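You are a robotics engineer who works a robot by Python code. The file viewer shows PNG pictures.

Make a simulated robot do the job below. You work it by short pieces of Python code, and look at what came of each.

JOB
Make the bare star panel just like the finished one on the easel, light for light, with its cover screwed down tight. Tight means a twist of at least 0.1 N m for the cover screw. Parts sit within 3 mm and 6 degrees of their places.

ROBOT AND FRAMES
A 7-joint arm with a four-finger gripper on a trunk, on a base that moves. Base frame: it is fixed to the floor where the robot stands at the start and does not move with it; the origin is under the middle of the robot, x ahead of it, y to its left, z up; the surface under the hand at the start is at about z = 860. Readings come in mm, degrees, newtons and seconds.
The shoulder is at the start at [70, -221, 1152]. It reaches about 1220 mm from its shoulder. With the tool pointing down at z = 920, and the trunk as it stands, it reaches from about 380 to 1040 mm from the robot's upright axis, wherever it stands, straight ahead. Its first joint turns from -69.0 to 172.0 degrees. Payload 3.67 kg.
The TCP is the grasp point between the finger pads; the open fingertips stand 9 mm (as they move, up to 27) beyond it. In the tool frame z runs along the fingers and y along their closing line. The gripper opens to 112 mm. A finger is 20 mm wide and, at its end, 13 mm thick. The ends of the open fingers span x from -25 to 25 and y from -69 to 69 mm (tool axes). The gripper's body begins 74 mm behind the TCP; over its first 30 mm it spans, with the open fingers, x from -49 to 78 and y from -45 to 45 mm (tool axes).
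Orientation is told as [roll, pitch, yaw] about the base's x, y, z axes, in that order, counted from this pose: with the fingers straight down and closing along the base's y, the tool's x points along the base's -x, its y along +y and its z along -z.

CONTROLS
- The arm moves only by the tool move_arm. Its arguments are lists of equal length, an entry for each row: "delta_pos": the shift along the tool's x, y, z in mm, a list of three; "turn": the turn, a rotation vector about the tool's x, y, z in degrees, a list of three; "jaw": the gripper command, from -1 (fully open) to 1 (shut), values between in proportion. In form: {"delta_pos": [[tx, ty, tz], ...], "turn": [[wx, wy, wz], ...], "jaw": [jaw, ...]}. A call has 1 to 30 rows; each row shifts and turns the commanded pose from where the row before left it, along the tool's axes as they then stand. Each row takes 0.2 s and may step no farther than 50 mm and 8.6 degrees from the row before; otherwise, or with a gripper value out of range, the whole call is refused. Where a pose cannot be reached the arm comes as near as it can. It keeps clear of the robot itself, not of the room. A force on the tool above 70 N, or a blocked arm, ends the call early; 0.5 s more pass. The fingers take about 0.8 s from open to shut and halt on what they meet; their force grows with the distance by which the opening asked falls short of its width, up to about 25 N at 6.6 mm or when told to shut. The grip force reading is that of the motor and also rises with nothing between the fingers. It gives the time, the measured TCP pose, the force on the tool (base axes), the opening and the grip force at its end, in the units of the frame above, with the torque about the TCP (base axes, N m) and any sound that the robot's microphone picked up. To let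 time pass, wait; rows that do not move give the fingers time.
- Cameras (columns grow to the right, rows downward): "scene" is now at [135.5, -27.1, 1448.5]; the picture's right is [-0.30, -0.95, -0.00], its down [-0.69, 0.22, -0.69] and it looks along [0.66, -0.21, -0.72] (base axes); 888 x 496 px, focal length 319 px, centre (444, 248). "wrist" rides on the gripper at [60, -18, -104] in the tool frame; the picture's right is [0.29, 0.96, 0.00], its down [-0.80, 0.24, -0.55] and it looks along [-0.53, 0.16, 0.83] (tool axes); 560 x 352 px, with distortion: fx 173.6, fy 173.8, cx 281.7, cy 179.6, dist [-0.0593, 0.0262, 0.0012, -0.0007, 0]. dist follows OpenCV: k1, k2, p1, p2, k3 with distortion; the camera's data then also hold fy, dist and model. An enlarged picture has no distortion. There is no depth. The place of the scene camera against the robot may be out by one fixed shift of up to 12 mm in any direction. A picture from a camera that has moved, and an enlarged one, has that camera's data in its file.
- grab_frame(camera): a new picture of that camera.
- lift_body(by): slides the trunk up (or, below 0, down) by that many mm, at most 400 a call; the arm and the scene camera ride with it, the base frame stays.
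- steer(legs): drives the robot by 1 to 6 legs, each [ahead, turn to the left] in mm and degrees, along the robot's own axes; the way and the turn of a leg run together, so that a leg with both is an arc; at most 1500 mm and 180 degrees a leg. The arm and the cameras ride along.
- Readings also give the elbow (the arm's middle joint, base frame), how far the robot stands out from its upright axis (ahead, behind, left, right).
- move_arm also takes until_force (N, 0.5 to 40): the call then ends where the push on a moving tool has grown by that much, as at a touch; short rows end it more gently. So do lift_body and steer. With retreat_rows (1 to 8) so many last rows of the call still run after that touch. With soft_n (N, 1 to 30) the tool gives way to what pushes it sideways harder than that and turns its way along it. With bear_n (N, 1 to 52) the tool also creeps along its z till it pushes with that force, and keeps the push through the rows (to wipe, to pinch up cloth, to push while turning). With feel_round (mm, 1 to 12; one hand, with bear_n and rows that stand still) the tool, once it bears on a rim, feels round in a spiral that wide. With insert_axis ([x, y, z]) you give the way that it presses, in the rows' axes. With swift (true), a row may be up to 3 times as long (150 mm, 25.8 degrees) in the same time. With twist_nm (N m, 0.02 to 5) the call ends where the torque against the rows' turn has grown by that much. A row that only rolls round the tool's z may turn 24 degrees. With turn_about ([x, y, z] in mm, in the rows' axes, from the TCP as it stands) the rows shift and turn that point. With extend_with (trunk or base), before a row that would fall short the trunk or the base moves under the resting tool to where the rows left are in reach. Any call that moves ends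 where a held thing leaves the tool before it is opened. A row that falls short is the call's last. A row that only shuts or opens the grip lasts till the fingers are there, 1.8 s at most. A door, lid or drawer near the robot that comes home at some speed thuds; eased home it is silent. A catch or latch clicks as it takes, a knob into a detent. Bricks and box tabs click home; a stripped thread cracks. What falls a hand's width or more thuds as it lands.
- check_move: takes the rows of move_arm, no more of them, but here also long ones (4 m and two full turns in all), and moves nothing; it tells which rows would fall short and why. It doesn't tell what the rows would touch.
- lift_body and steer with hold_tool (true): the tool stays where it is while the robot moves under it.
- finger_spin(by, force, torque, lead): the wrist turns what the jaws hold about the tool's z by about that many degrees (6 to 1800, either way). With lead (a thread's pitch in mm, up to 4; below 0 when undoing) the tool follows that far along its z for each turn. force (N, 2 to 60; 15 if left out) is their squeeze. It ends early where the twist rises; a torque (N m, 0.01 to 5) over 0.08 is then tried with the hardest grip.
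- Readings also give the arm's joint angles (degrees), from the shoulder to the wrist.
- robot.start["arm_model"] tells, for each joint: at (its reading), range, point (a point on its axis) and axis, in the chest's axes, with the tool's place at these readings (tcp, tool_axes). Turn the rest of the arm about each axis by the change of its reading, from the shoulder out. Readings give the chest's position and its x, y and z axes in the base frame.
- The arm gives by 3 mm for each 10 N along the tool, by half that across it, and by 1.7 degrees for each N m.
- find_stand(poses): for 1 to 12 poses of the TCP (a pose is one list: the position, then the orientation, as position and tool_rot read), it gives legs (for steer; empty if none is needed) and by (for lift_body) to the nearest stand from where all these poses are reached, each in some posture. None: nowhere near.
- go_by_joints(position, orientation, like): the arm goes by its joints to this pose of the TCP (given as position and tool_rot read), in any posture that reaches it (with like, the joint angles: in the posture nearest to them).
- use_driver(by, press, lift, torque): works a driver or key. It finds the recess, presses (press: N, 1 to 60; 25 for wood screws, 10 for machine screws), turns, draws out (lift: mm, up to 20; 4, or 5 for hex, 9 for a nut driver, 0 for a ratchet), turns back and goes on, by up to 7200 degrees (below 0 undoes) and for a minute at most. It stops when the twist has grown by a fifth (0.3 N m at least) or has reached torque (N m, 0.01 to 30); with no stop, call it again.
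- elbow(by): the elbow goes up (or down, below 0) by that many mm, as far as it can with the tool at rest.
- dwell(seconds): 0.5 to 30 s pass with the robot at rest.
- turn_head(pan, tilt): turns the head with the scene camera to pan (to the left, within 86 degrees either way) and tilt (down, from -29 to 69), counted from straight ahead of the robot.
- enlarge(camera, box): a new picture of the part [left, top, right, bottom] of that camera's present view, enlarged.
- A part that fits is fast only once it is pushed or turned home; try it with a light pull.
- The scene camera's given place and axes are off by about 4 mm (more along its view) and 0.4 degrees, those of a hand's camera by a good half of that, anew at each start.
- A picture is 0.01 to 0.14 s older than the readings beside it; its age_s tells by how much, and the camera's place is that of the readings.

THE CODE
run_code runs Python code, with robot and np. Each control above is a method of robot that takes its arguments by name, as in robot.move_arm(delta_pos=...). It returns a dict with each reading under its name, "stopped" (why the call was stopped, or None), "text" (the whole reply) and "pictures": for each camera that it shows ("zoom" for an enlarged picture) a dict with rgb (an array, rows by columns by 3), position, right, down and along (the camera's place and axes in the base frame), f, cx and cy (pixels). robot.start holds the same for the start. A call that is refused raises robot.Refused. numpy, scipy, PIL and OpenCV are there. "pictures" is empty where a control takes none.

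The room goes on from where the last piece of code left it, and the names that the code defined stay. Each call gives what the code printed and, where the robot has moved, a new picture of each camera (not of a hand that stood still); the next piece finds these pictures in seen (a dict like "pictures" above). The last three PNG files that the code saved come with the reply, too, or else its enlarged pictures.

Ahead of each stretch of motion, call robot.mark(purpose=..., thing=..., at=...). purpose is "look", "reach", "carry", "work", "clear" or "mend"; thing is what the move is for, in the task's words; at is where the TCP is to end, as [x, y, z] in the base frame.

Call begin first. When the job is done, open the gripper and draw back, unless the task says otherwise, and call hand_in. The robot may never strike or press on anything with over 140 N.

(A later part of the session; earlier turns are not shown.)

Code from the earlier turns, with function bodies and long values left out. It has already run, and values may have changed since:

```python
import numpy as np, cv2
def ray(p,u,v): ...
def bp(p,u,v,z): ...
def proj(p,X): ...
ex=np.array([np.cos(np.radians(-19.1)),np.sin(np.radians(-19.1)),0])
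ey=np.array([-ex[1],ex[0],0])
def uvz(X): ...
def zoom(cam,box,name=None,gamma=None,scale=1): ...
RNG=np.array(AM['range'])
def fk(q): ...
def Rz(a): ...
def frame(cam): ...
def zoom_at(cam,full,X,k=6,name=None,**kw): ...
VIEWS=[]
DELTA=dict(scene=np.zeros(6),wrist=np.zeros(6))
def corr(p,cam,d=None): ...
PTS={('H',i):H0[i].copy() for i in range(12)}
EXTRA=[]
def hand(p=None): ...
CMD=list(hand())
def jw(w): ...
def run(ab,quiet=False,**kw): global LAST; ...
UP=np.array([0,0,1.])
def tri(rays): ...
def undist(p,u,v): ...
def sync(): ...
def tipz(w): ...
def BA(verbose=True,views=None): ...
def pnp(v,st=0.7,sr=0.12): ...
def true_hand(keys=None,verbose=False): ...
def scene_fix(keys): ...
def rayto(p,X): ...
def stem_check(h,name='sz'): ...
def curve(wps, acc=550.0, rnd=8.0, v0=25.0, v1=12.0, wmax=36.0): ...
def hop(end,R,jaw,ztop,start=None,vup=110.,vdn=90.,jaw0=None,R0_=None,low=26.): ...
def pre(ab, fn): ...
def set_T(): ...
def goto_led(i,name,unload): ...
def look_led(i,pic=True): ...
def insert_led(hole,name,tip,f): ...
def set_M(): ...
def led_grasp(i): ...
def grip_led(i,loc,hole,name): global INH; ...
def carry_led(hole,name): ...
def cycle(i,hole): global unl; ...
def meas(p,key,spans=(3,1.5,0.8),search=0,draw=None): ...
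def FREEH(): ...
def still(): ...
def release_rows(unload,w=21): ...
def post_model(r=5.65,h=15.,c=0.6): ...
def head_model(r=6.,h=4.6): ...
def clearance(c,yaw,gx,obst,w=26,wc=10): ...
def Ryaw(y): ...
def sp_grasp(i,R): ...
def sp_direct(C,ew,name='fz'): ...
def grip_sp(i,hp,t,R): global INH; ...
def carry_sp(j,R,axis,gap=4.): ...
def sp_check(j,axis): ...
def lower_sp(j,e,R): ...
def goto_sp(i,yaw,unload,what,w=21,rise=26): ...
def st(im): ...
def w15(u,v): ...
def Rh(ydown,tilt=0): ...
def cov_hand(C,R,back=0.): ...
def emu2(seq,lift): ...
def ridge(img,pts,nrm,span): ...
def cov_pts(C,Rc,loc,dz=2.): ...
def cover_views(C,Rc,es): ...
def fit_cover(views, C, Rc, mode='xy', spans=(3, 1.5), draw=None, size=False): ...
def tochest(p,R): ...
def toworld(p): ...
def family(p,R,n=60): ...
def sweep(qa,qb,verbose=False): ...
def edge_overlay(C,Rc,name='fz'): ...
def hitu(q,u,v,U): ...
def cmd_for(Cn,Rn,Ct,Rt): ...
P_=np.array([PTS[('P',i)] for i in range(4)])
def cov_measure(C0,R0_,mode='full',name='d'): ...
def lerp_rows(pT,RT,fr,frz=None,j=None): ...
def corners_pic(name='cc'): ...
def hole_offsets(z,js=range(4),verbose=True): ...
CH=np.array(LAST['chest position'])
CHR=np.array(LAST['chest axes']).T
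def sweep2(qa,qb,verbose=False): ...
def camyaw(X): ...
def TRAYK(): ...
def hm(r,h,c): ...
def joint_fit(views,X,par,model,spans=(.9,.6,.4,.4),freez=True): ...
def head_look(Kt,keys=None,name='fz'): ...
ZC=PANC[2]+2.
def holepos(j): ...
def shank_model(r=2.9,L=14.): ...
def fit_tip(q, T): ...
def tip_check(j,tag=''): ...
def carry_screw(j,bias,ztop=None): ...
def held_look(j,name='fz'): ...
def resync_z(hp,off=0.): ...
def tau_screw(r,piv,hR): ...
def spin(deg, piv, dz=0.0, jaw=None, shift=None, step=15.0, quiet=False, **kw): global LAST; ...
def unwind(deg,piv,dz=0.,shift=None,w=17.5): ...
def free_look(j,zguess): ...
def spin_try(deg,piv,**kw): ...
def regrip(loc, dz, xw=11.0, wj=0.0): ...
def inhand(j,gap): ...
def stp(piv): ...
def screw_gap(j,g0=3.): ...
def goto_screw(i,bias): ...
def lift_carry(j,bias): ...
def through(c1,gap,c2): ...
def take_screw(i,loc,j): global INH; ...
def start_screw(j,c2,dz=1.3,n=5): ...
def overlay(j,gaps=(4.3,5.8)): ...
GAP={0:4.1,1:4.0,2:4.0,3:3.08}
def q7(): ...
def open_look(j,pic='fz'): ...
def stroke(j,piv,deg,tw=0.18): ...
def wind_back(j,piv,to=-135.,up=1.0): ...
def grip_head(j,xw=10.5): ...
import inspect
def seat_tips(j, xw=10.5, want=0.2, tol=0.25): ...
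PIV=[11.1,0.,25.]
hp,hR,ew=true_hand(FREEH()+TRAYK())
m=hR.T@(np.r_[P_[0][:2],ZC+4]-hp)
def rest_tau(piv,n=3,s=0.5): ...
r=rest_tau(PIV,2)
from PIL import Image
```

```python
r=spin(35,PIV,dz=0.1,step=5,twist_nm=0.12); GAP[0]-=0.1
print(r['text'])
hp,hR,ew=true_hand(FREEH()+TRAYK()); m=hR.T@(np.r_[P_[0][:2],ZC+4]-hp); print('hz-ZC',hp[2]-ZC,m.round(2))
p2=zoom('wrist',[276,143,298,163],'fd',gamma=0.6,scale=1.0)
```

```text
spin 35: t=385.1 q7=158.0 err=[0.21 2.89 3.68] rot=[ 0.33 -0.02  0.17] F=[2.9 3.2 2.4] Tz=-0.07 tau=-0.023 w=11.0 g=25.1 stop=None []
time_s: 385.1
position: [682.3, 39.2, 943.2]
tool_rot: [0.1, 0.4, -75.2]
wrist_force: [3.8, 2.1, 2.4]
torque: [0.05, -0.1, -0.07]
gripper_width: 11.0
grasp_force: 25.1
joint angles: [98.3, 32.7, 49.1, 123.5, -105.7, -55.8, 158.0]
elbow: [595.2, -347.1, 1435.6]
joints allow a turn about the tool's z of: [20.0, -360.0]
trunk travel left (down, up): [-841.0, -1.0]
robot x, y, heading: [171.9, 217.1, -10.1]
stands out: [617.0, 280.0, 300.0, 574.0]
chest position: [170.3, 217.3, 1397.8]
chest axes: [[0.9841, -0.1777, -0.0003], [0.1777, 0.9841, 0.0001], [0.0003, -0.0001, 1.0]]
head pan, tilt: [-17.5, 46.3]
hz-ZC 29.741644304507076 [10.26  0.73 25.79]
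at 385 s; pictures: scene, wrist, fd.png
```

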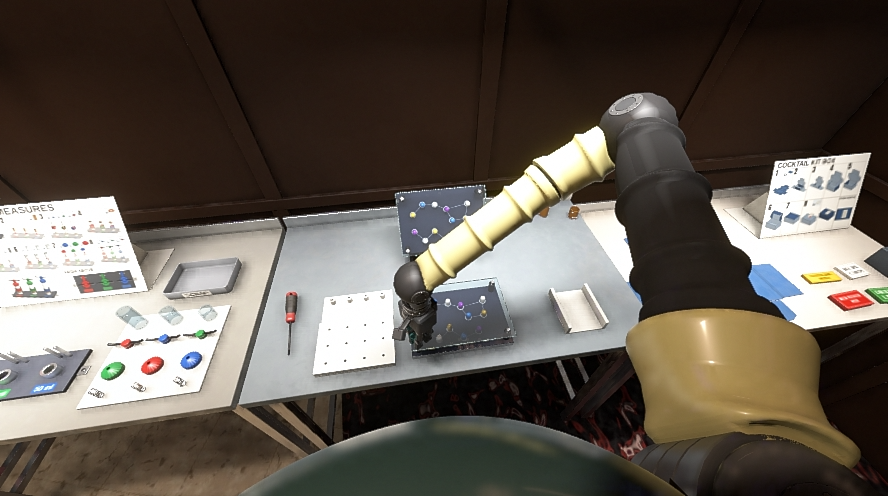

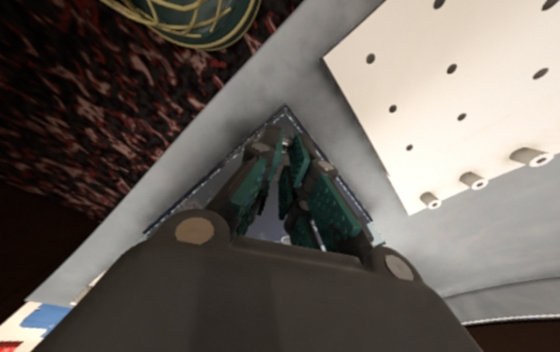

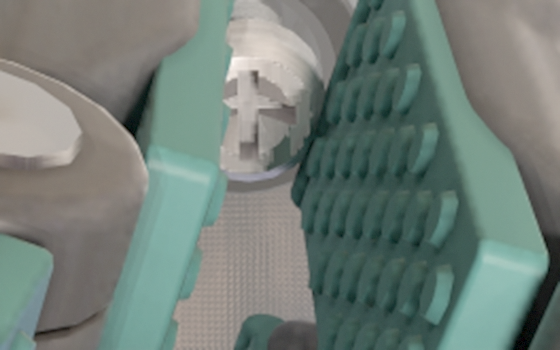

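```python
GAP[0]=0.
r0=robot.dwell(seconds=1.0); F0=np.array(r0['mean force']); hR=hand()[1]; print('F tool',(hR.T@F0).round(2),r0['torque'])
r=spin(4,PIV,step=0.6,twist_nm=0.10); print(r['stopped'], (hR.T@np.array(r['wrist_force'])).round(2), r['torque'])
```

```text
F tool [ 1.7   3.74 -1.21] [0.1, -0.11, -0.07]
spin 4: t=387.9 q7=161.8 err=[-1.43  3.78  3.06] rot=[0.27 0.04 0.19] F=[0.2 5.3 0.4] Tz=0.0 tau=0.031 w=10.5 g=25.2 stop=None []
None [ 4.26  3.09 -0.37] [0.05, -0.04, 0.0]
at 388 s; pictures: scene, wrist
```

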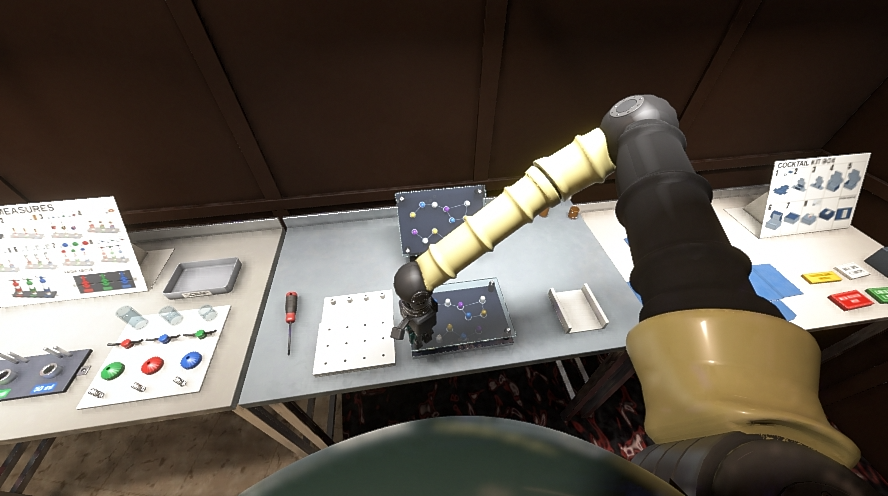

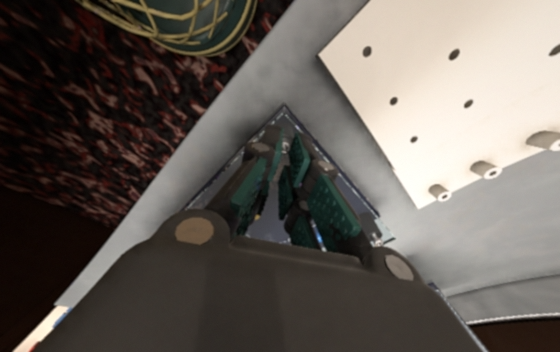

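```python
p2=zoom('wrist',[276,143,298,163],'fc',gamma=0.6,scale=1.0)
r=spin(8,PIV,step=1.2,twist_nm=0.055); hR=hand()[1]; print(r['text'], (hR.T@np.array(r['wrist_force'])).round(2))
p2=zoom('wrist',[276,143,298,163],'fd',gamma=0.6,scale=1.0)
```

```text
spin 8: t=390.4 q7=169.4 err=[-0.81  3.28  3.11] rot=[-0.02 -0.15  0.  ] F=[-0.7  2.2 -8.1] Tz=0.02 tau=0.022 w=10.5 g=24.5 stop=stopped in row 8: the torque grew by the amount asked; the commanded pose is now the measured one []
time_s: 390.4
position: [680.4, 37.0, 942.7]
tool_rot: [0.0, -0.1, -86.8]
wrist_force: [0.1, 2.3, -8.1]
torque: [-0.03, 0.0, 0.02]
gripper_width: 10.5
grasp_force: 24.5
joint angles: [97.8, 33.5, 50.3, 124.1, -105.9, -57.4, 169.4]
elbow: [592.6, -352.7, 1428.5]
joints allow a turn about the tool's z of: [0.0, -360.0]
trunk travel left (down, up): [-838.0, 2.0]
robot x, y, heading: [171.9, 217.1, -10.1]
stands out: [615.0, 280.0, 300.0, 579.0]
chest position: [170.8, 216.9, 1394.6]
chest axes: [[0.9841, -0.1778, -0.0005], [0.1778, 0.9841, 0.0002], [0.0005, -0.0003, 1.0]]
head pan, tilt: [-17.5, 46.3]
stopped in row 8: the torque grew by the amount asked; the commanded pose is now the measured one [2.3  0.22 8.1 ]
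at 390 s; pictures: scene, wrist, fc.png, fd.png
```

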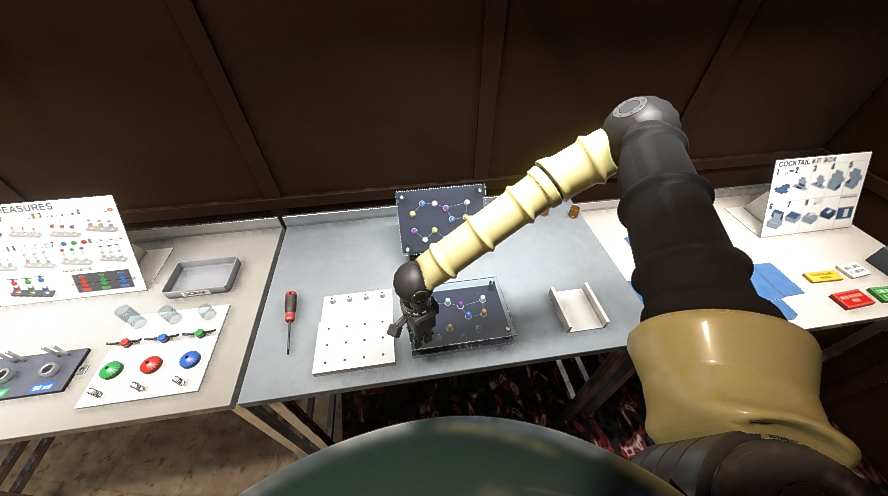

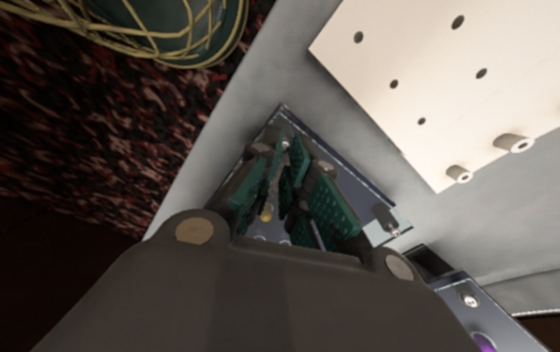

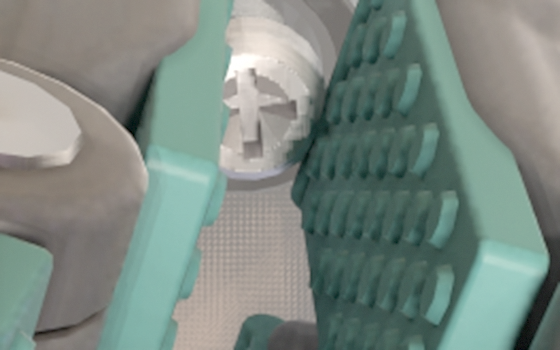

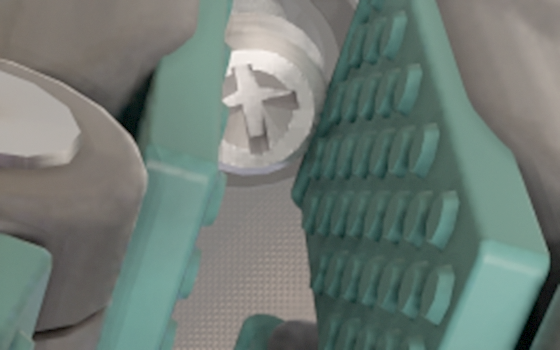

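```python
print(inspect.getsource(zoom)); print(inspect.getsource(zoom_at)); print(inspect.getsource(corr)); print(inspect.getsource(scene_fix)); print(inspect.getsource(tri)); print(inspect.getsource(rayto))
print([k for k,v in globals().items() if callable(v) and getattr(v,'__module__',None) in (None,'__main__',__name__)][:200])
za=zoom('scene',[250,280,334,364],'sd1',gamma=0.8,scale=1.0)
zb=zoom('scene',[240,180,620,400],'sd2',gamma=0.8,scale=1.0)
```

```text
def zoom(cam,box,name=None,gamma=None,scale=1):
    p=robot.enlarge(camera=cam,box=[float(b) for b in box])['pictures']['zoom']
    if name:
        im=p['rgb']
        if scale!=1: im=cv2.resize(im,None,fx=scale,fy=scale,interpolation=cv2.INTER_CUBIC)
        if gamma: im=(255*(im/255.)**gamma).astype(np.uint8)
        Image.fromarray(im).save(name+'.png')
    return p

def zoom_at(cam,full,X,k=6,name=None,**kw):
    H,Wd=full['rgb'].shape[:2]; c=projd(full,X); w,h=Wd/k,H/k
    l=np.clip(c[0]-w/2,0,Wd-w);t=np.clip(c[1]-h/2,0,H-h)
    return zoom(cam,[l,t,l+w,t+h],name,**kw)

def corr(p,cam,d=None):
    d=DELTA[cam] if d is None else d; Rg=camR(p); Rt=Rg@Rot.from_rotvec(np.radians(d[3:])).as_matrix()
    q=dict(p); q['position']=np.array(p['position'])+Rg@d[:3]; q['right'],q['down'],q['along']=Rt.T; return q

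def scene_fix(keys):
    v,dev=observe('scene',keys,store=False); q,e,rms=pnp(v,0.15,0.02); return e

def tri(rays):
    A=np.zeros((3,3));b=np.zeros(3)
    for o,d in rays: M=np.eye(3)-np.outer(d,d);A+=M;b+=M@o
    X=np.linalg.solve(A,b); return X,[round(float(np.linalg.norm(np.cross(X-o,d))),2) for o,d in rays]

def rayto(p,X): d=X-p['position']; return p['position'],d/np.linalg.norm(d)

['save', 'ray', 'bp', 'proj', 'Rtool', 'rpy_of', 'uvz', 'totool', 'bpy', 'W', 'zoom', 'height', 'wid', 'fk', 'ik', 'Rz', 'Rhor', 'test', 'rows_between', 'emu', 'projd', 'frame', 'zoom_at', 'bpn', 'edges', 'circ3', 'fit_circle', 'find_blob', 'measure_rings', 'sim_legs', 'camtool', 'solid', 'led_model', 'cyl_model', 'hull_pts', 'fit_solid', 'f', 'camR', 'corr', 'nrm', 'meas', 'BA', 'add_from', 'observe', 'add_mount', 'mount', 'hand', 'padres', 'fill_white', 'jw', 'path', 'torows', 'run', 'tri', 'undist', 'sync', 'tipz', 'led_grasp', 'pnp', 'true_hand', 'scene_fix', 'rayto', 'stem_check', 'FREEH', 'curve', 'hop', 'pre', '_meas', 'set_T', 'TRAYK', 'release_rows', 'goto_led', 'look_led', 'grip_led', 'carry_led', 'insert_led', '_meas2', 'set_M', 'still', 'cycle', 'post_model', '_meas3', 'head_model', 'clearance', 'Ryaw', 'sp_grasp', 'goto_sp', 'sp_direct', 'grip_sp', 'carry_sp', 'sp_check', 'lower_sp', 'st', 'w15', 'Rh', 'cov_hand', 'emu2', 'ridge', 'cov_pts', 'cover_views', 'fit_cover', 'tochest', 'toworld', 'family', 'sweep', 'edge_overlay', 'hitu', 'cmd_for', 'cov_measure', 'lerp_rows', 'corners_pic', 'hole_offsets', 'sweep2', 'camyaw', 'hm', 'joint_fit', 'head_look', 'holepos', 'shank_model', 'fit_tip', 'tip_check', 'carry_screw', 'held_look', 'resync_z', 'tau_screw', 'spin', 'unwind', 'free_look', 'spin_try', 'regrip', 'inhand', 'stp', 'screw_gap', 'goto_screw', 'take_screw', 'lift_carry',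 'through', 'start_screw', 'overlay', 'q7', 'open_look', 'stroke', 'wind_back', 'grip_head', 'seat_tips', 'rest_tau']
at 390 s; pictures: sd1.png, sd2.png
```

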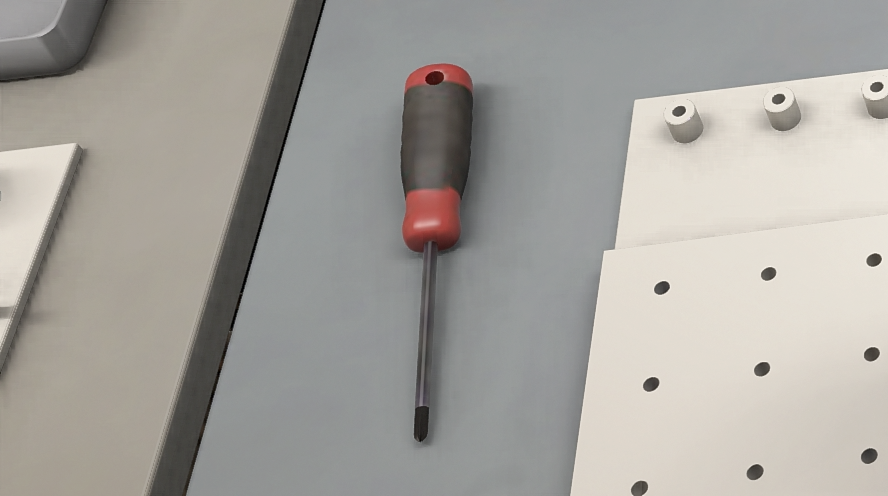

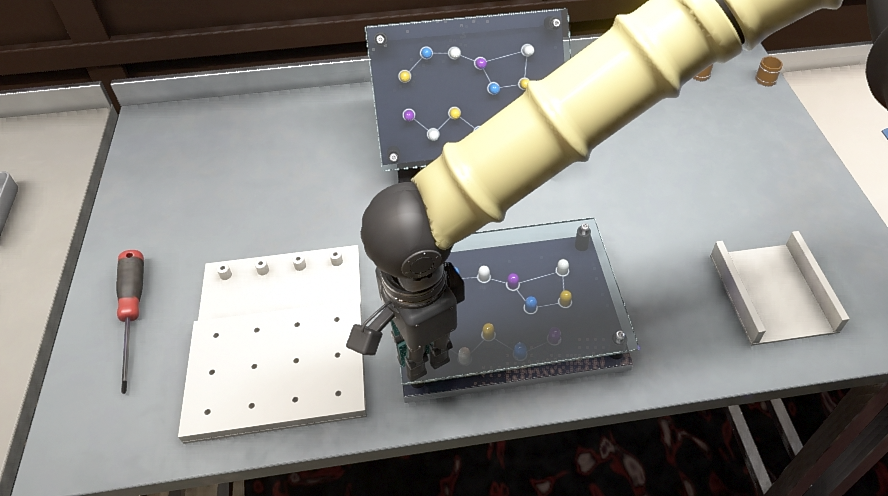

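```python
print(RNG, CH, CHR)
es=scene_fix(FREEH()+TRAYK()); print(es.round(3), DELTA)
zs=zoom('scene',[216,281,364,363.7],'sd1',gamma=0.8); qs=corr(zs,'scene',DELTA['scene']+es)
print({k:(v if not hasattr(v,'shape') else v.shape) for k,v in zs.items()})
for nm,(a,b),z in [('tip',(447,440),862),('rear',(466,72),876),('neck',(455,243),872)]:
    print(nm,uvz(bp(qs,a,b,z)).round(1))
print([ (k,uvz(v).round(1)) for k,v in PTS.items() if k[0] in 'TS'][:20])
```

```text
[[ -66.  170.]
 [ -23.  147.]
 [-147.  147.]
 [   2.  144.]
 [-164.  164.]
 [-115.  115.]
 [-172.  172.]] [ 169.9  217.8 1385.5] [[ 0.984  0.178  0.   ]
 [-0.178  0.984 -0.001]
 [-0.     0.001  1.   ]]
[-0.033  0.105  0.789  0.016 -0.026 -0.044] {'scene': array([ 0.973,  6.531, -2.87 ,  0.219, -0.369, -0.177]), 'wrist': array([-0.064, -1.402, -0.896,  0.138,  0.285, -0.075])}
{'position': (3,), 'right': (3,), 'down': (3,), 'along': (3,), 'f': 1911.4, 'cx': 1367.6, 'cy': -197.9, 'age_s': 0.035, 'rgb': (496, 888, 3)}
tip [667.8 612.8 862. ]
rear [865.9 634.5 876. ]
neck [765.4 623.4 872. ]
[(('S', 0), array([793.9, 499.6, 880.6])), (('S', 1), array([796.7, 466.3, 880.6])), (('S', 2), array([793.7, 427.2, 880.6])), (('S', 3), array([794.3, 393. , 880.6])), (('T', 0), array([722.7, 513.1, 877.9])), (('T', 1), array([723. , 463. , 877.9])), (('T', 2), array([723.3, 413. , 877.9])), (('T', 3), array([723.6, 363. , 877.9])), (('T', 4), array([672.7, 512.8, 877.9])), (('T', 5), array([673. , 462.7, 877.9])), (('T', 6), array([673.2, 412.7, 877.9])), (('T', 7), array([673.6, 362.7, 877.9])), (('T', 8), array([622.6, 512.4, 877.9])), (('T', 9), array([622.9, 462.4, 877.9])), (('T', 10), array([623.2, 412.4, 877.9])), (('T', 11), array([623.5, 362.4, 877.9]))]
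at 390 s; pictures: sd1.png
```

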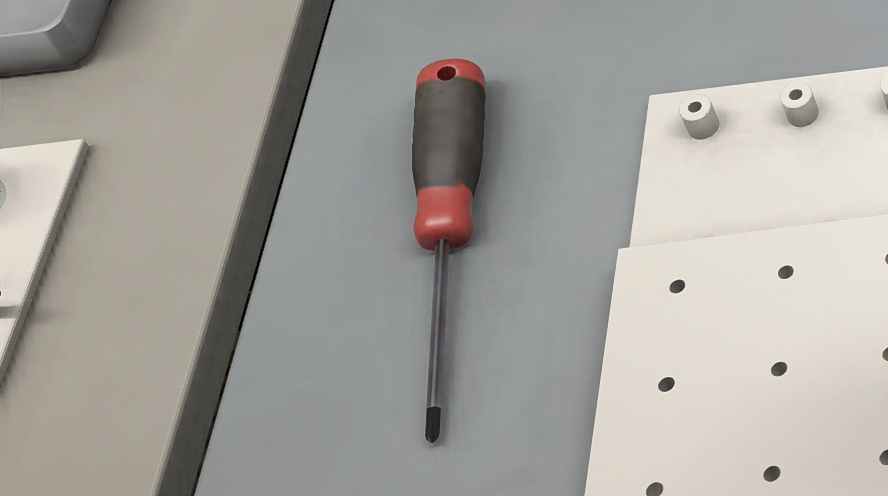

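```python
img=zs['rgb'].astype(float); from scipy.ndimage import map_coordinates, gaussian_filter
g=gaussian_filter(img,(0.8,0.8,0))
def sil(row,c0,half):
    ln=g[row,c0-half:c0+half]; d=np.linalg.norm(np.diff(ln,axis=0),axis=1)
    idx=np.where(d>max(5,0.35*d.max()))[0]
    def pk(i,s):
        while d[i+s]>d[i]: i+=s
        return i+0.5+0.5*(d[i-1]-d[i+1])/(d[i-1]-2*d[i]+d[i+1])
    return c0-half+pk(idx[0],1),c0-half+pk(idx[-1],-1)
ZA=876.
out=[]
for row in list(range(66,246,8))+list(range(256,440,16)):
    c0=int(451-(row-70)*0.05); a,b=sil(row,c0,48 if row<250 else 16)
    X=bp(qs,(a+b)/2,row,ZA); d1=ray(qs,a,row)[1]; d2=ray(qs,b,row)[1]; dist=np.linalg.norm(X-qs['position'])
    w=np.linalg.norm(d1-d2)*dist; out.append(np.r_[row,uvz(X),w]); print(np.round(out[-1],1))
print('tip',uvz(bp(qs,432.5,443.5,ZA)).round(1),uvz(bp(qs,432.5,443.5,862)).round(1), 'cam',uvz(qs['position']))
```

```text
[ 66.  870.9 642.6 876.   24.8]
[ 74.  865.7 642.2 876.   30.5]
[ 82.  860.5 641.3 876.   32.2]
[ 90.  855.4 640.7 876.   31.9]
[ 98.  850.3 639.7 876.   32.6]
[106.  845.2 639.1 876.   32.1]
[114.  840.2 638.4 876.   32.6]
[122.  835.2 637.7 876.   32. ]
[130.  830.2 637.  876.   32.3]
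[138.  825.3 636.2 876.   32.1]
[146.  820.4 635.7 876.   32.1]
[154.  815.5 634.9 876.   31.9]
[162.  810.7 634.2 876.   31.4]
[170.  805.9 633.6 876.   30.6]
[178.  801.1 632.9 876.   29.2]
[186.  796.4 632.1 876.   27.5]
[194.  791.7 631.6 876.   25.8]
[202.  787.1 631.1 876.   24.1]
[210.  782.4 630.3 876.   24.1]
[218.  777.8 629.9 876.   24.9]
[226.  774.9 640.6 876.    5.2]
[234.  768.7 628.4 876.   25. ]
[242.  764.2 627.9 876.   21.1]
[256.  756.3 626.6 876.    5.9]
[272.  747.5 625.4 876.    5.7]
[288.  738.8 624.3 876.    5.8]
[304.  730.4 624.6 876.    3.1]
[320.  721.7 621.8 876.    6. ]
[336.  713.3 620.7 876.    6.1]
[352.  705.2 621.1 876.    3. ]
[368.  697.  619.9 876.    3.1]
[384.  688.9 618.8 876.    3. ]
[400.  681.  617.7 876.    3. ]
[416.  672.9 615.1 876.    5.8]
[432.  665.1 614.  876.    5.8]
tip [659.5 612.7 876. ] [667.  618.9 862. ] cam [ 221.879  254.799 1683.128]
at 390 s; pictures: none, as the robot has not moved
```

```python
XW=9.6
def yaw_of(R): return np.degrees(np.arctan2(-(R[:,0]@ey),-(R[:,0]@ex)))
def goto_head(j,turn,hz=42.):
    # travel to over screw j while rolling back (counter-clockwise) by turn degrees
    y0=yaw_of(CMD[1]); s=CMD[0]+CMD[1]@np.array([XW,0,0]); e=np.r_[P_[j][:2],ZC+hz]; n=30; rows=[]
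    for k in range(1,n+1):
        t=k/n; a=np.clip((t-0.1)/0.8,0,1); a=a*a*(3-2*a); wt=np.r_[0.4,np.ones(n-2),0.5]; R=Ryaw(y0+turn*wt[:k].sum()/wt.sum())
        p=s+(e-s)*a; up=np.clip(t/0.14,0,1); up=up*up*(3-2*up); dn=np.clip((t-0.8)/0.2,0,1); dn=dn*dn*(3-2*dn)
        p[2]=s[2]+(ZC+52-s[2])*up+(e[2]-ZC-52)*dn
        rows.append((p-R@np.array([XW,0,0]),R,jw(17.5)))
    return run(rows)
robot.mark(purpose='clear',thing='cover screw',at=[float(x) for x in hand()[0]+UP*3])
r=run([(CMD[0],CMD[1],jw(17.5))])
hp,hR,ew=true_hand(FREEH()+TRAYK()); CMD[0]=hp.copy(); CMD[1]=hand()[1]; print(uvz(hp),hp[2]-ZC,yaw_of(CMD[1]),np.abs(Ryaw(yaw_of(CMD[1]))-CMD[1]).max())
zoom('wrist',[276,143,298,163],'fd',gamma=0.6)
robot.mark(purpose='reach',thing='cover screw',at=[float(x) for x in np.r_[P_[1][:2],ZC+32]])
r=goto_head(1,245.); print(q7())
loc,tips,qw=open_look(1)
```

```text
t=391.5 uvz=[629.98 258.88 946.18] err=[-0.07  2.43  6.9 ] rot=[-0.06 -0.08 -0.04] F=[ 0.1  0.8 -0.1] T=[ 0.04  0.04 -0.02] w=17.4 g=0.0 stop=None
    ['mean force: [-0.06, 0.54, -2.74]', "joints allow a turn about the tool's z of: [0.0, -360.0]"]
[630.26  258.837 945.46 ] 32.45416254754298 -67.5990860581308 0.0014503871158852866
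t=397.8 uvz=[619.3   27.43 955.39] err=[0.39 1.89 0.39] rot=[0.17 0.05 0.11] F=[-0.1  0.9  0.4] T=[-0.03  0.02 -0.01] w=17.4 g=0.0 stop=None
    ["joints allow a turn about the tool's z of: [270.0, -150.0]"]
-76.5
  look n 5 head [ 8.01  0.64 33.41] 0.85 map [ 8.14  0.78 33.4 ] tips 12.11 gap est 4.0
at 398 s; pictures: scene, wrist, fd.png, fz.png
```

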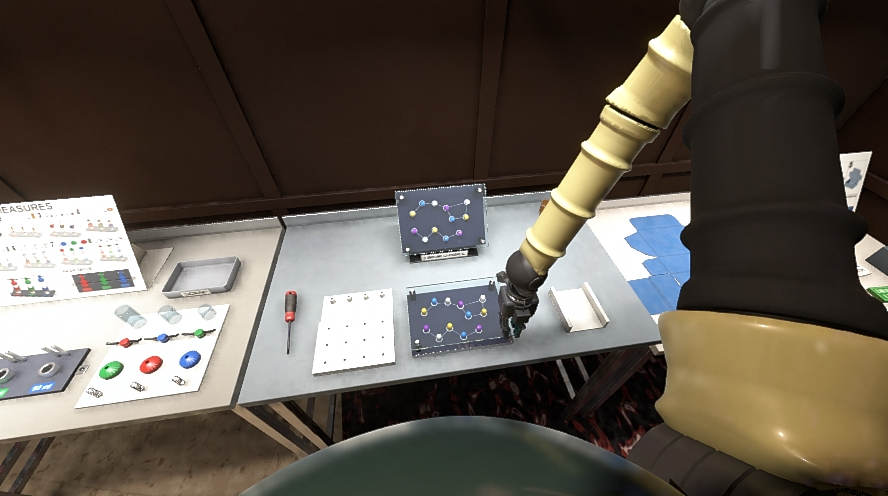

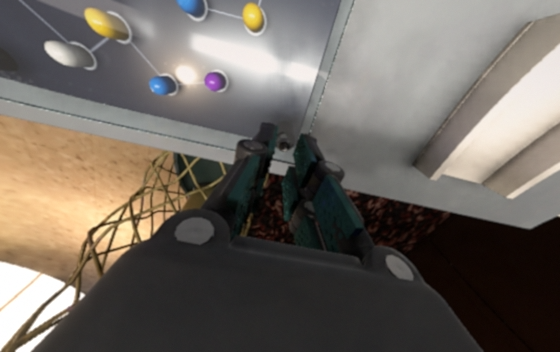

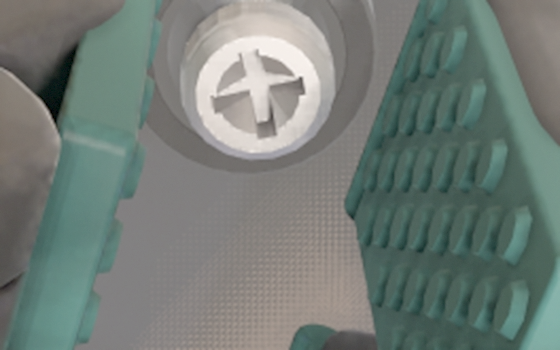

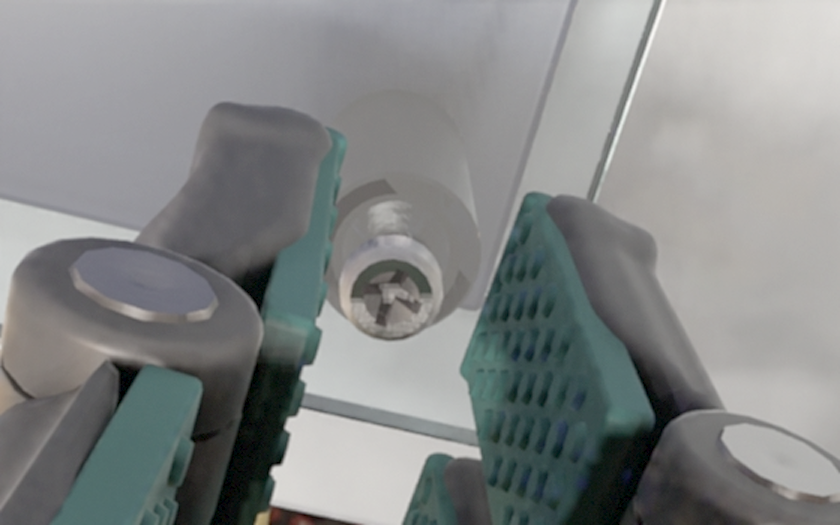

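```python
for k in range(2): g0=screw_gap(0,0.)
GAP[1]=4.15; GAP[2]=4.15
def want_tips(j): return float(np.clip(0.55*GAP[j],0.25,2.2))
def descend(j,loc,tips,to=-145.):
    deg=max(0,q7()-to); R=CMD[1]; piv=[XW,0,25.]; sh=R@np.array([loc[0]-XW,loc[1]-0.1,0.]); dz=tips-want_tips(j)-0.3
    n=max(6,int(np.ceil(deg/8.0))+1); w=np.r_[0.5,np.ones(n-2),0.5]; c=np.cumsum(w)/w.sum(); Pv=CMD[0]+R@np.array(piv); rows=[]
    for t in c:
        Rk=R@Rz(-deg*t); rows.append((Pv+sh*min(1,t*2)-UP*dz*t-Rk@np.array(piv),Rk,jw(17.5)))
    return run(rows)
def grip2(j):
    for it in range(2):
        loc,tips,qw=open_look(j); want=want_tips(j); dz=want-tips
        assert abs(loc[1])<3.2 and 5.5<loc[0]<16 and -0.6<tips<7
        ok=tips<min(want+0.9,GAP[j]*0.9+0.35)
        if it==1 and ok: dz=0; loc2=np.array([XW,0.1,0]); break
        R=CMD[1]; e=np.array([loc[0]-XW,loc[1]-0.1,0.]); n=np.linalg.norm(e); c=e*max(0,n-0.45)/max(n,1e-6) if n>0.8 else np.zeros(3)
        dz=0 if (ok and dz>-0.6) or dz>0 else dz*0.9
        p=CMD[0]+R@c+UP*dz
        if np.linalg.norm(p-CMD[0])>0.1: run([(CMD[0]+(p-CMD[0])*0.6,R,jw(16.5)),(p,R,jw(15.5))],quiet=True)
        loc=loc-c*1.2
        if GAP[j]>2.2 or dz==0: break
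    r=run([(CMD[0],CMD[1],jw(0))],quiet=True); print('  grip w',r['gripper_width'],'g',r['grasp_force'],'F',uvz(r['wrist_force']).round(1)); assert r['gripper_width']>8
    hp,hR,ew=true_hand(FREEH()+TRAYK()); m=hR.T@(np.r_[P_[j][:2],ZC+4+max(GAP[j],0)]-hp); n=len(VIEWS[-1]['obs']); x=loc[0]
    if n>=3: x=0.5*(x+m[0]-0.3)
    print('  gripped: map',m.round(2),'n',n,'pivot x',round(x,2),'hz',round(hp[2]-ZC,2)); return [float(x),0.,25.]
def stroke2(j,piv,extra=0.12):
    deg=min((158-q7())/0.95,28.9*stp(piv),(GAP[j]+extra)*360); return stroke(j,piv,deg,tw=0.15)
descend(1,loc,tips)
PIV=grip2(1)
robot.mark(purpose='work',thing='cover screw',at=[float(x) for x in CMD[0]])
r=stroke2(1,PIV); print(GAP)
```

```text
screw 0 gap -0.73 [0.08, 0.08] 0.53
screw 0 gap -0.7 [0.08, 0.08] 0.52
t=400.3 uvz=[623.98  15.8  946.7 ] err=[ 1.02 -0.07  1.31] rot=[-0.22 -0.09  0.19] F=[ 0.6 -0.6 -0.1] T=[-0.02  0.03 -0.03] w=17.4 g=0.1 stop=None
    ["joints allow a turn about the tool's z of: [340.0, -80.0]"]
  look n 2 head [ 9.77 -0.42 24.25] 0.8 map [ 9.68 -0.31 24.25] tips 3.12 gap est 4.15
  grip w 10.8 g 24.7 F [-0.4  1.   0.4]
  gripped: map [ 8.89  0.23 23.46] n 2 pivot x 9.77 hz 31.61
spin 283.57894736842104: t=407.2 q7=114.7 err=[-0.53  1.17 -0.07] rot=[0.14 0.02 0.43] F=[-2.1  1.9  0.6] Tz=-0.01 tau=-0.008 w=10.6 g=24.5 stop=None []
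{0: 0.0, 1: 3.3622807017543863, 2: 4.15, 3: 3.08}
at 407 s; pictures: scene, wrist, fz.png
```

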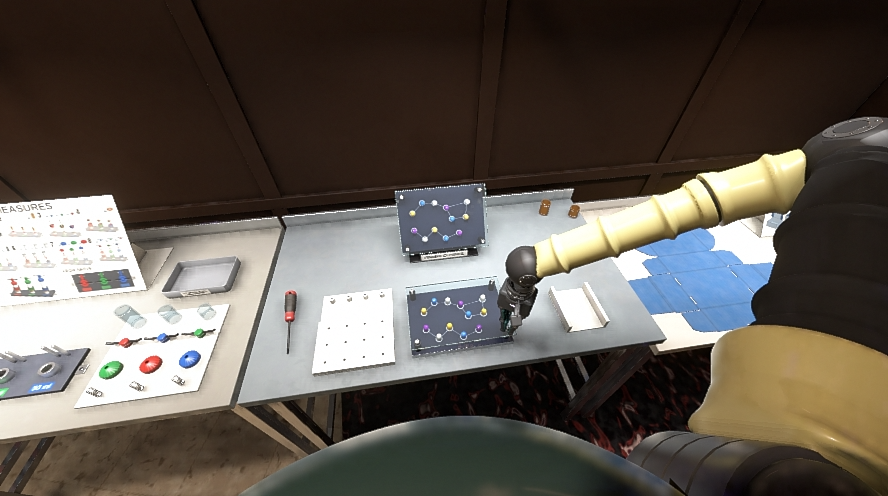

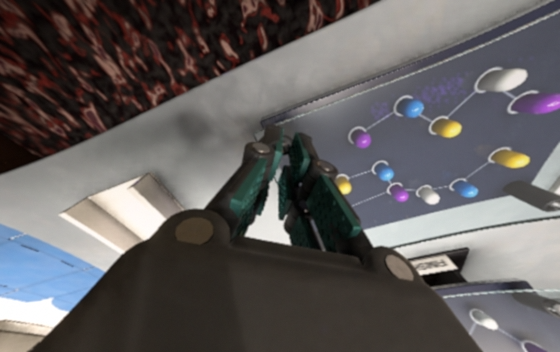

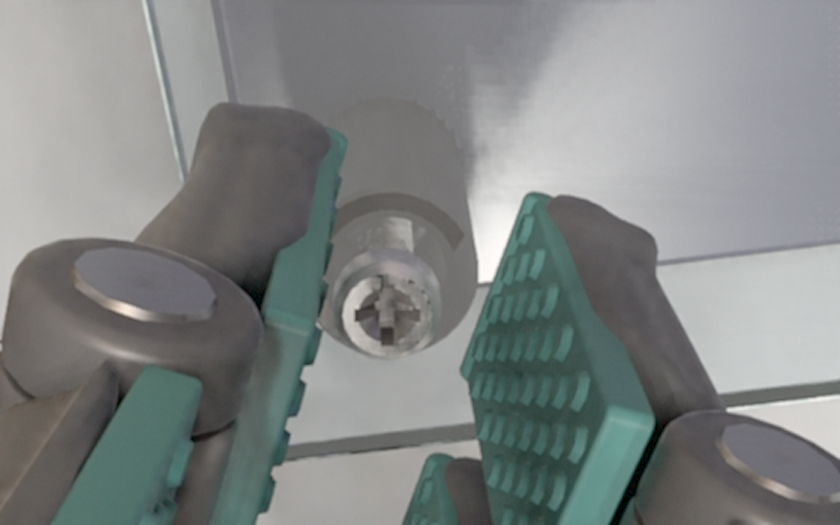

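```python
def wind2(j,piv,up=0.8):
    run([(CMD[0]+UP*up,CMD[1],jw(17.5))],quiet=True)
    need=(GAP[j]+EXTRA)*360
    deg=min((q7()+155)/0.88,28.9*stp(piv),max(need-(150-q7())/0.95,40)); return spin(-deg,piv,step=stp(piv))
def stroke2(j,piv):
    deg=min((160-q7())/0.88,28.9*stp(piv),(GAP[j]+EXTRA)*360); return stroke(j,piv,deg,tw=0.15)
EXTRA=0.4
for k in range(3):
    wind2(1,PIV); PIV=grip2(1); r=stroke2(1,PIV); print(GAP, r['elbow'])
    if r['stopped']: break
```

```text
spin -306.25: t=414.2 q7=-133.8 err=[-0.85  1.03 -0.21] rot=[-0.   -0.29  0.33] F=[ 0.   0.2 -0.3] Tz=0.0 tau=0.000 w=17.1 g=0.2 stop=None []
  look n 5 head [ 8.62  0.22 24.03] 0.71 map [ 8.55  0.23 24.03] tips 2.08 gap est 3.36
  grip w 10.8 g 25.1 F [-2.1  0.1  0.5]
  gripped: map [ 9.54  0.05 23.79] n 5 pivot x 9.25 hz 31.12
spin 333.8636363636364: t=421.9 q7=141.3 err=[1.51 0.16 0.42] rot=[ 0.32 -0.34 -0.11] F=[2.9 3.1 0.5] Tz=-0.04 tau=-0.003 w=10.8 g=25.0 stop=None []
{0: 0.0, 1: 2.4348817118553963, 2: 4.15, 3: 3.08} [352.8, -509.9, 1423.6]
spin -336.59090909090907: t=429.6 q7=-140.6 err=[0.34 1.13 2.86] rot=[ 0.4  -0.12  0.62] F=[-0.5 -0.4  0.3] Tz=0.03 tau=0.025 w=17.6 g=0.0 stop=None []
  look n 5 head [ 9.01  0.75 27.68] 0.85 map [ 8.96  0.73 27.68] tips 4.75 gap est 2.43
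  grip w 10.3 g 24.7 F [2.4 0.7 0.5]
  gripped: map [ 8.88  0.02 24.6 ] n 5 pivot x 8.97 hz 30.97
spin 341.5909090909091: t=437.4 q7=146.0 err=[0.38 1.49 2.6 ] rot=[ 0.03 -0.26  0.12] F=[1.1 2.2 0.8] Tz=0.0 tau=0.015 w=10.4 g=24.7 stop=None []
{0: 0.0, 1: 1.4860180754917598, 2: 4.15, 3: 3.08} [351.2, -510.1, 1420.1]
spin -341.47727272727275: t=444.5 q7=-143.4 err=[0.68 1.96 4.79] rot=[0.05 0.06 0.65] F=[-0.1  0.7 -0.6] Tz=0.02 tau=0.019 w=17.8 g=0.0 stop=None []
  look n 5 head [ 9.63  0.65 26.86] 0.46 map [ 9.04  0.71 26.86] tips 3.04 gap est 1.49
  look n 5 head [10.47  0.19 25.03] 0.49 map [ 9.8   0.43 25.03] tips 1.2 gap est 1.49
  grip w 10.3 g 24.8 F [ 0.4 -1.4  0.3]
  gripped: map [ 9.75  0.01 24.66] n 5 pivot x 9.62 hz 30.13
spin 333.7513487313302: t=452.0 q7=137.2 err=[1.23 0.17 4.17] rot=[ 0.21 -0.21  0.69] F=[-0.6  1.3  1.8] Tz=0.01 tau=0.010 w=10.3 g=24.7 stop=None []
{0: 0.0, 1: np.float64(0.5589309956825093), 2: 4.15, 3: 3.08} [347.5, -512.6, 1413.7]
at 452 s; pictures: scene, wrist, fz.png
```

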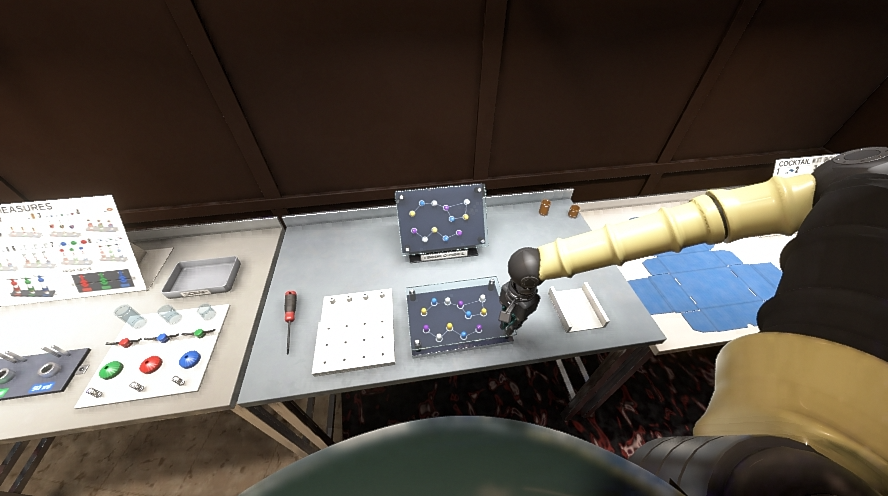

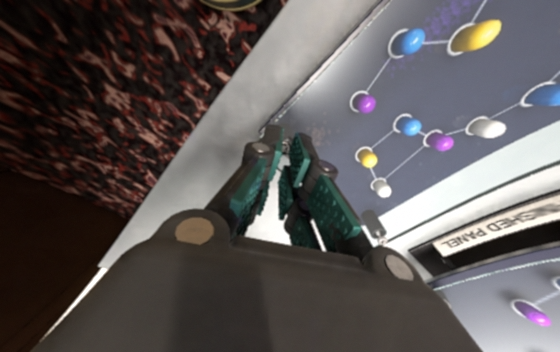

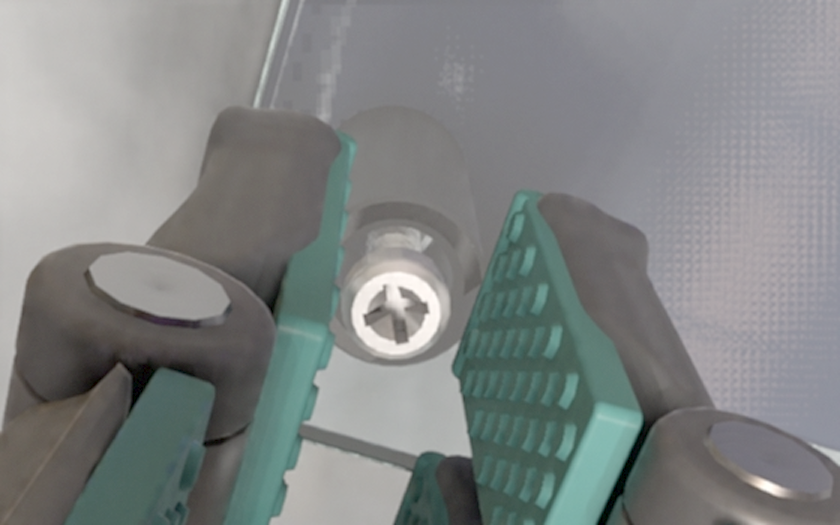

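```python
def topview(j,name=None,gap=None,half=6.5,n=260,fit=True):
    hp,hR,ew=true_hand(FREEH()+TRAYK()); X=np.r_[P_[j][:2],ZC+4+(max(GAP[j],0) if gap is None else gap)]
    full=corr(frame('wrist'),'wrist',DELTA['wrist']+ew); q=corr(zoom_at('wrist',full,X,18),'wrist',DELTA['wrist']+ew)
    a=np.linspace(half,-half,n); U,V=np.meshgrid(a,a,indexing='ij'); G=X+U[...,None]*ex+V[...,None]*ey; c=proj(q,G.reshape(-1,3)).reshape(n,n,2).astype(np.float32)
    im=cv2.remap(q['rgb'],c[...,0],c[...,1],cv2.INTER_CUBIC); return im   # up = +u, left = +v
def cross_angle(im,half=6.5):
    n=im.shape[0]; g=gaussian_filter(im.astype(float).mean(2),2.0); gy,gx=np.gradient(g); a=np.linspace(half,-half,n); U,V=np.meshgrid(a,a,indexing='ij')
    th=np.arctan2(-gx,-gy); m=np.hypot(gx,gy)*(np.hypot(U,V)<2.8); z=(m*np.exp(4j*th)).sum(); return np.degrees(np.angle(z))/4, abs(z)/m.sum()
def show(ims,name='tv'):
    out=[]
    for im in ims:
        im=im.astype(float); lo,hi=np.percentile(im,1),np.percentile(im,99.5); out.append(np.clip((im-lo)/(hi-lo)*255,0,255).astype(np.uint8))
    Image.fromarray(np.hstack(out)).save(name+'.png')
wind2(1,PIV,up=0.4); PIV=grip2(1); ia=topview(1); y0=yaw_of(hand()[1]); g_before=GAP[1]
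r=stroke2(1,PIV); ib=topview(1); print(GAP, 'turned',(g_before-GAP[1])*360, 'cross',cross_angle(ia),cross_angle(ib)); show([ia,ib])
```

```text
spin -331.8467373930718: t=459.1 q7=-147.0 err=[0.31 0.58 4.56] rot=[ 0.32 -0.03  0.33] F=[ 0.2 -1.4  1.7] Tz=-0.01 tau=-0.008 w=17.4 g=0.0 stop=None []
  look n 5 head [10.44 -0.41 25.36] 0.58 map [ 9.56 -0.24 25.36] tips 0.55 gap est 0.56
  grip w 10.5 g 24.8 F [ 1.  -0.3  0.7]
  gripped: map [ 8.91 -0.03 25.33] n 5 pivot x 9.25 hz 29.84
spin 345.21515844570337: t=471.0 q7=150.1 err=[-0.06  1.12  5.14] rot=[ 0.22 -0.02  0.85] F=[0.4 2.  1.3] Tz=0.06 tau=0.068 w=10.5 g=25.5 stop=None []
{0: 0.0, 1: np.float64(-0.40000000000000013), 2: 4.15, 3: 3.08} turned 345.21515844570337 cross (np.float64(20.42094770388391), np.float64(0.15718389908333144)) (np.float64(21.785866939716378), np.float64(0.19404766316923386))
at 471 s; pictures: scene, wrist, fz.png, tv.png
```

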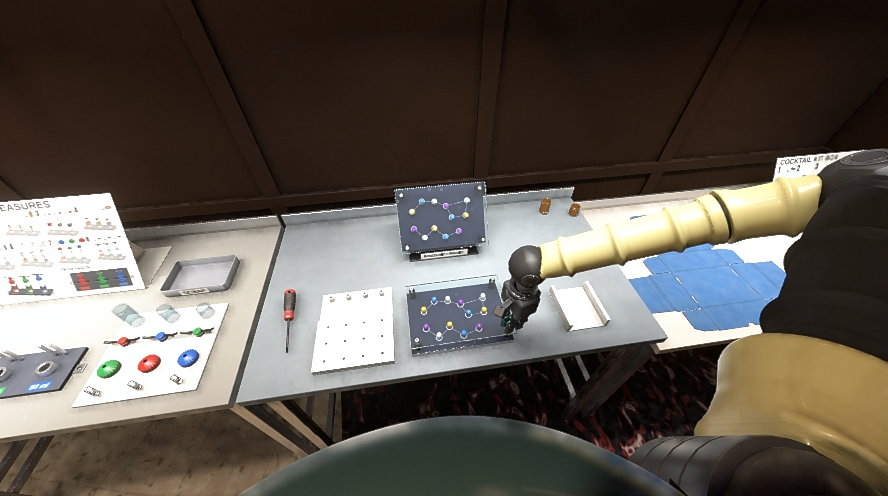

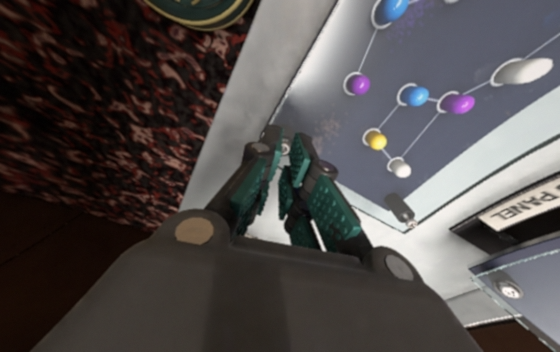

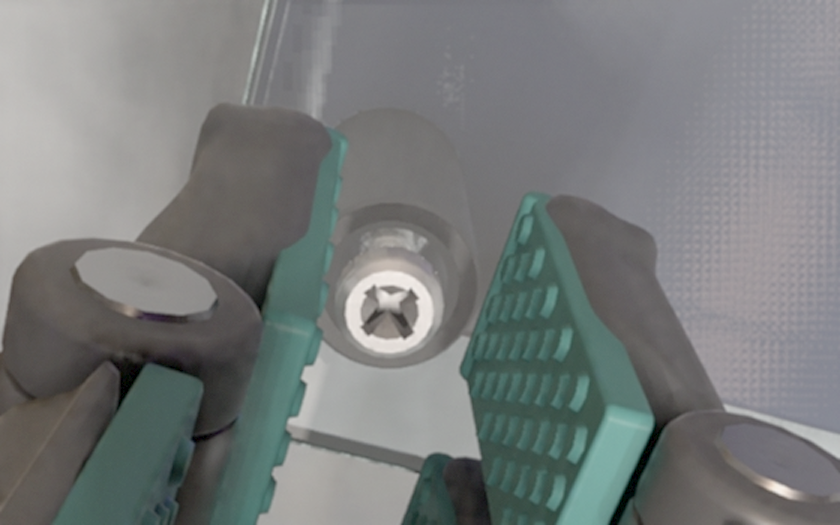

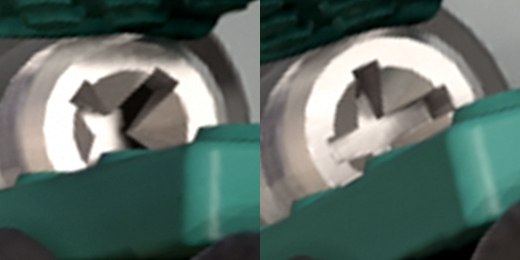

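```python
GAP[1]=0.
def leave(j):
    robot.mark(purpose='clear',thing='cover screw',at=[float(x) for x in hand()[0]+UP*1])
    r=run([(CMD[0]+UP*0.8,CMD[1],jw(17.5))],quiet=True)
    im=topview(j,gap=-0.3); hp,hR,ew=true_hand(FREEH()+TRAYK()); CMD[0][2]=hp[2]; return im
TV={}
TV[1]=leave(1)
robot.mark(purpose='reach',thing='cover screw',at=[float(x) for x in np.r_[P_[2][:2],ZC+32]])
r=goto_head(2,245.); print(q7())
loc,tips,qw=open_look(2)
descend(2,loc,tips,to=-160)
PIV=grip2(2)
robot.mark(purpose='work',thing='cover screw',at=[float(x) for x in CMD[0]])
r=stroke2(2,PIV); print(GAP); show([TV[1]])
```

```text
t=478.3 uvz=[784.4   29.79 954.74] err=[ 1.35  1.84 -0.27] rot=[ 0.32 -0.01  0.47] F=[-0.1 -0.4 -0.1] T=[0.05 0.01 0.  ] w=17.7 g=0.0 stop=None
    ["joints allow a turn about the tool's z of: [280.0, -60.0]"]
-107.1
  look n 9 head [ 9.2  1.9 33.6] 0.87 map [ 8.17  3.16 33.6 ] tips 12.5 gap est 4.15
t=480.2 uvz=[784.95  19.5  946.04] err=[1.59 2.52 1.04] rot=[0.16 0.01 0.53] F=[-0.2 -0.4  0.1] T=[-0.03  0.05 -0.01] w=17.7 g=0.0 stop=None
    ["joints allow a turn about the tool's z of: [330.0, -10.0]"]
  look n 7 head [10.59 -0.42 24.95] 0.63 map [10.43 -0.54 24.95] tips 3.79 gap est 4.15
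  grip w 10.7 g 24.9 F [-0.5 -2.5  1.7]
  gripped: map [10.41 -0.02 23.21] n 7 pivot x 9.99 hz 31.36
spin 321.43227967650535: t=488.0 q7=159.8 err=[0.67 2.41 2.72] rot=[-0.18 -0.18  0.61] F=[ 1.5 -3.6  0.1] Tz=-0.03 tau=-0.010 w=10.3 g=24.6 stop=None []
{0: 0.0, 1: 0.0, 2: np.float64(3.2571325564541524), 3: 3.08}
at 488 s; pictures: scene, wrist, fz.png, tv.png
```

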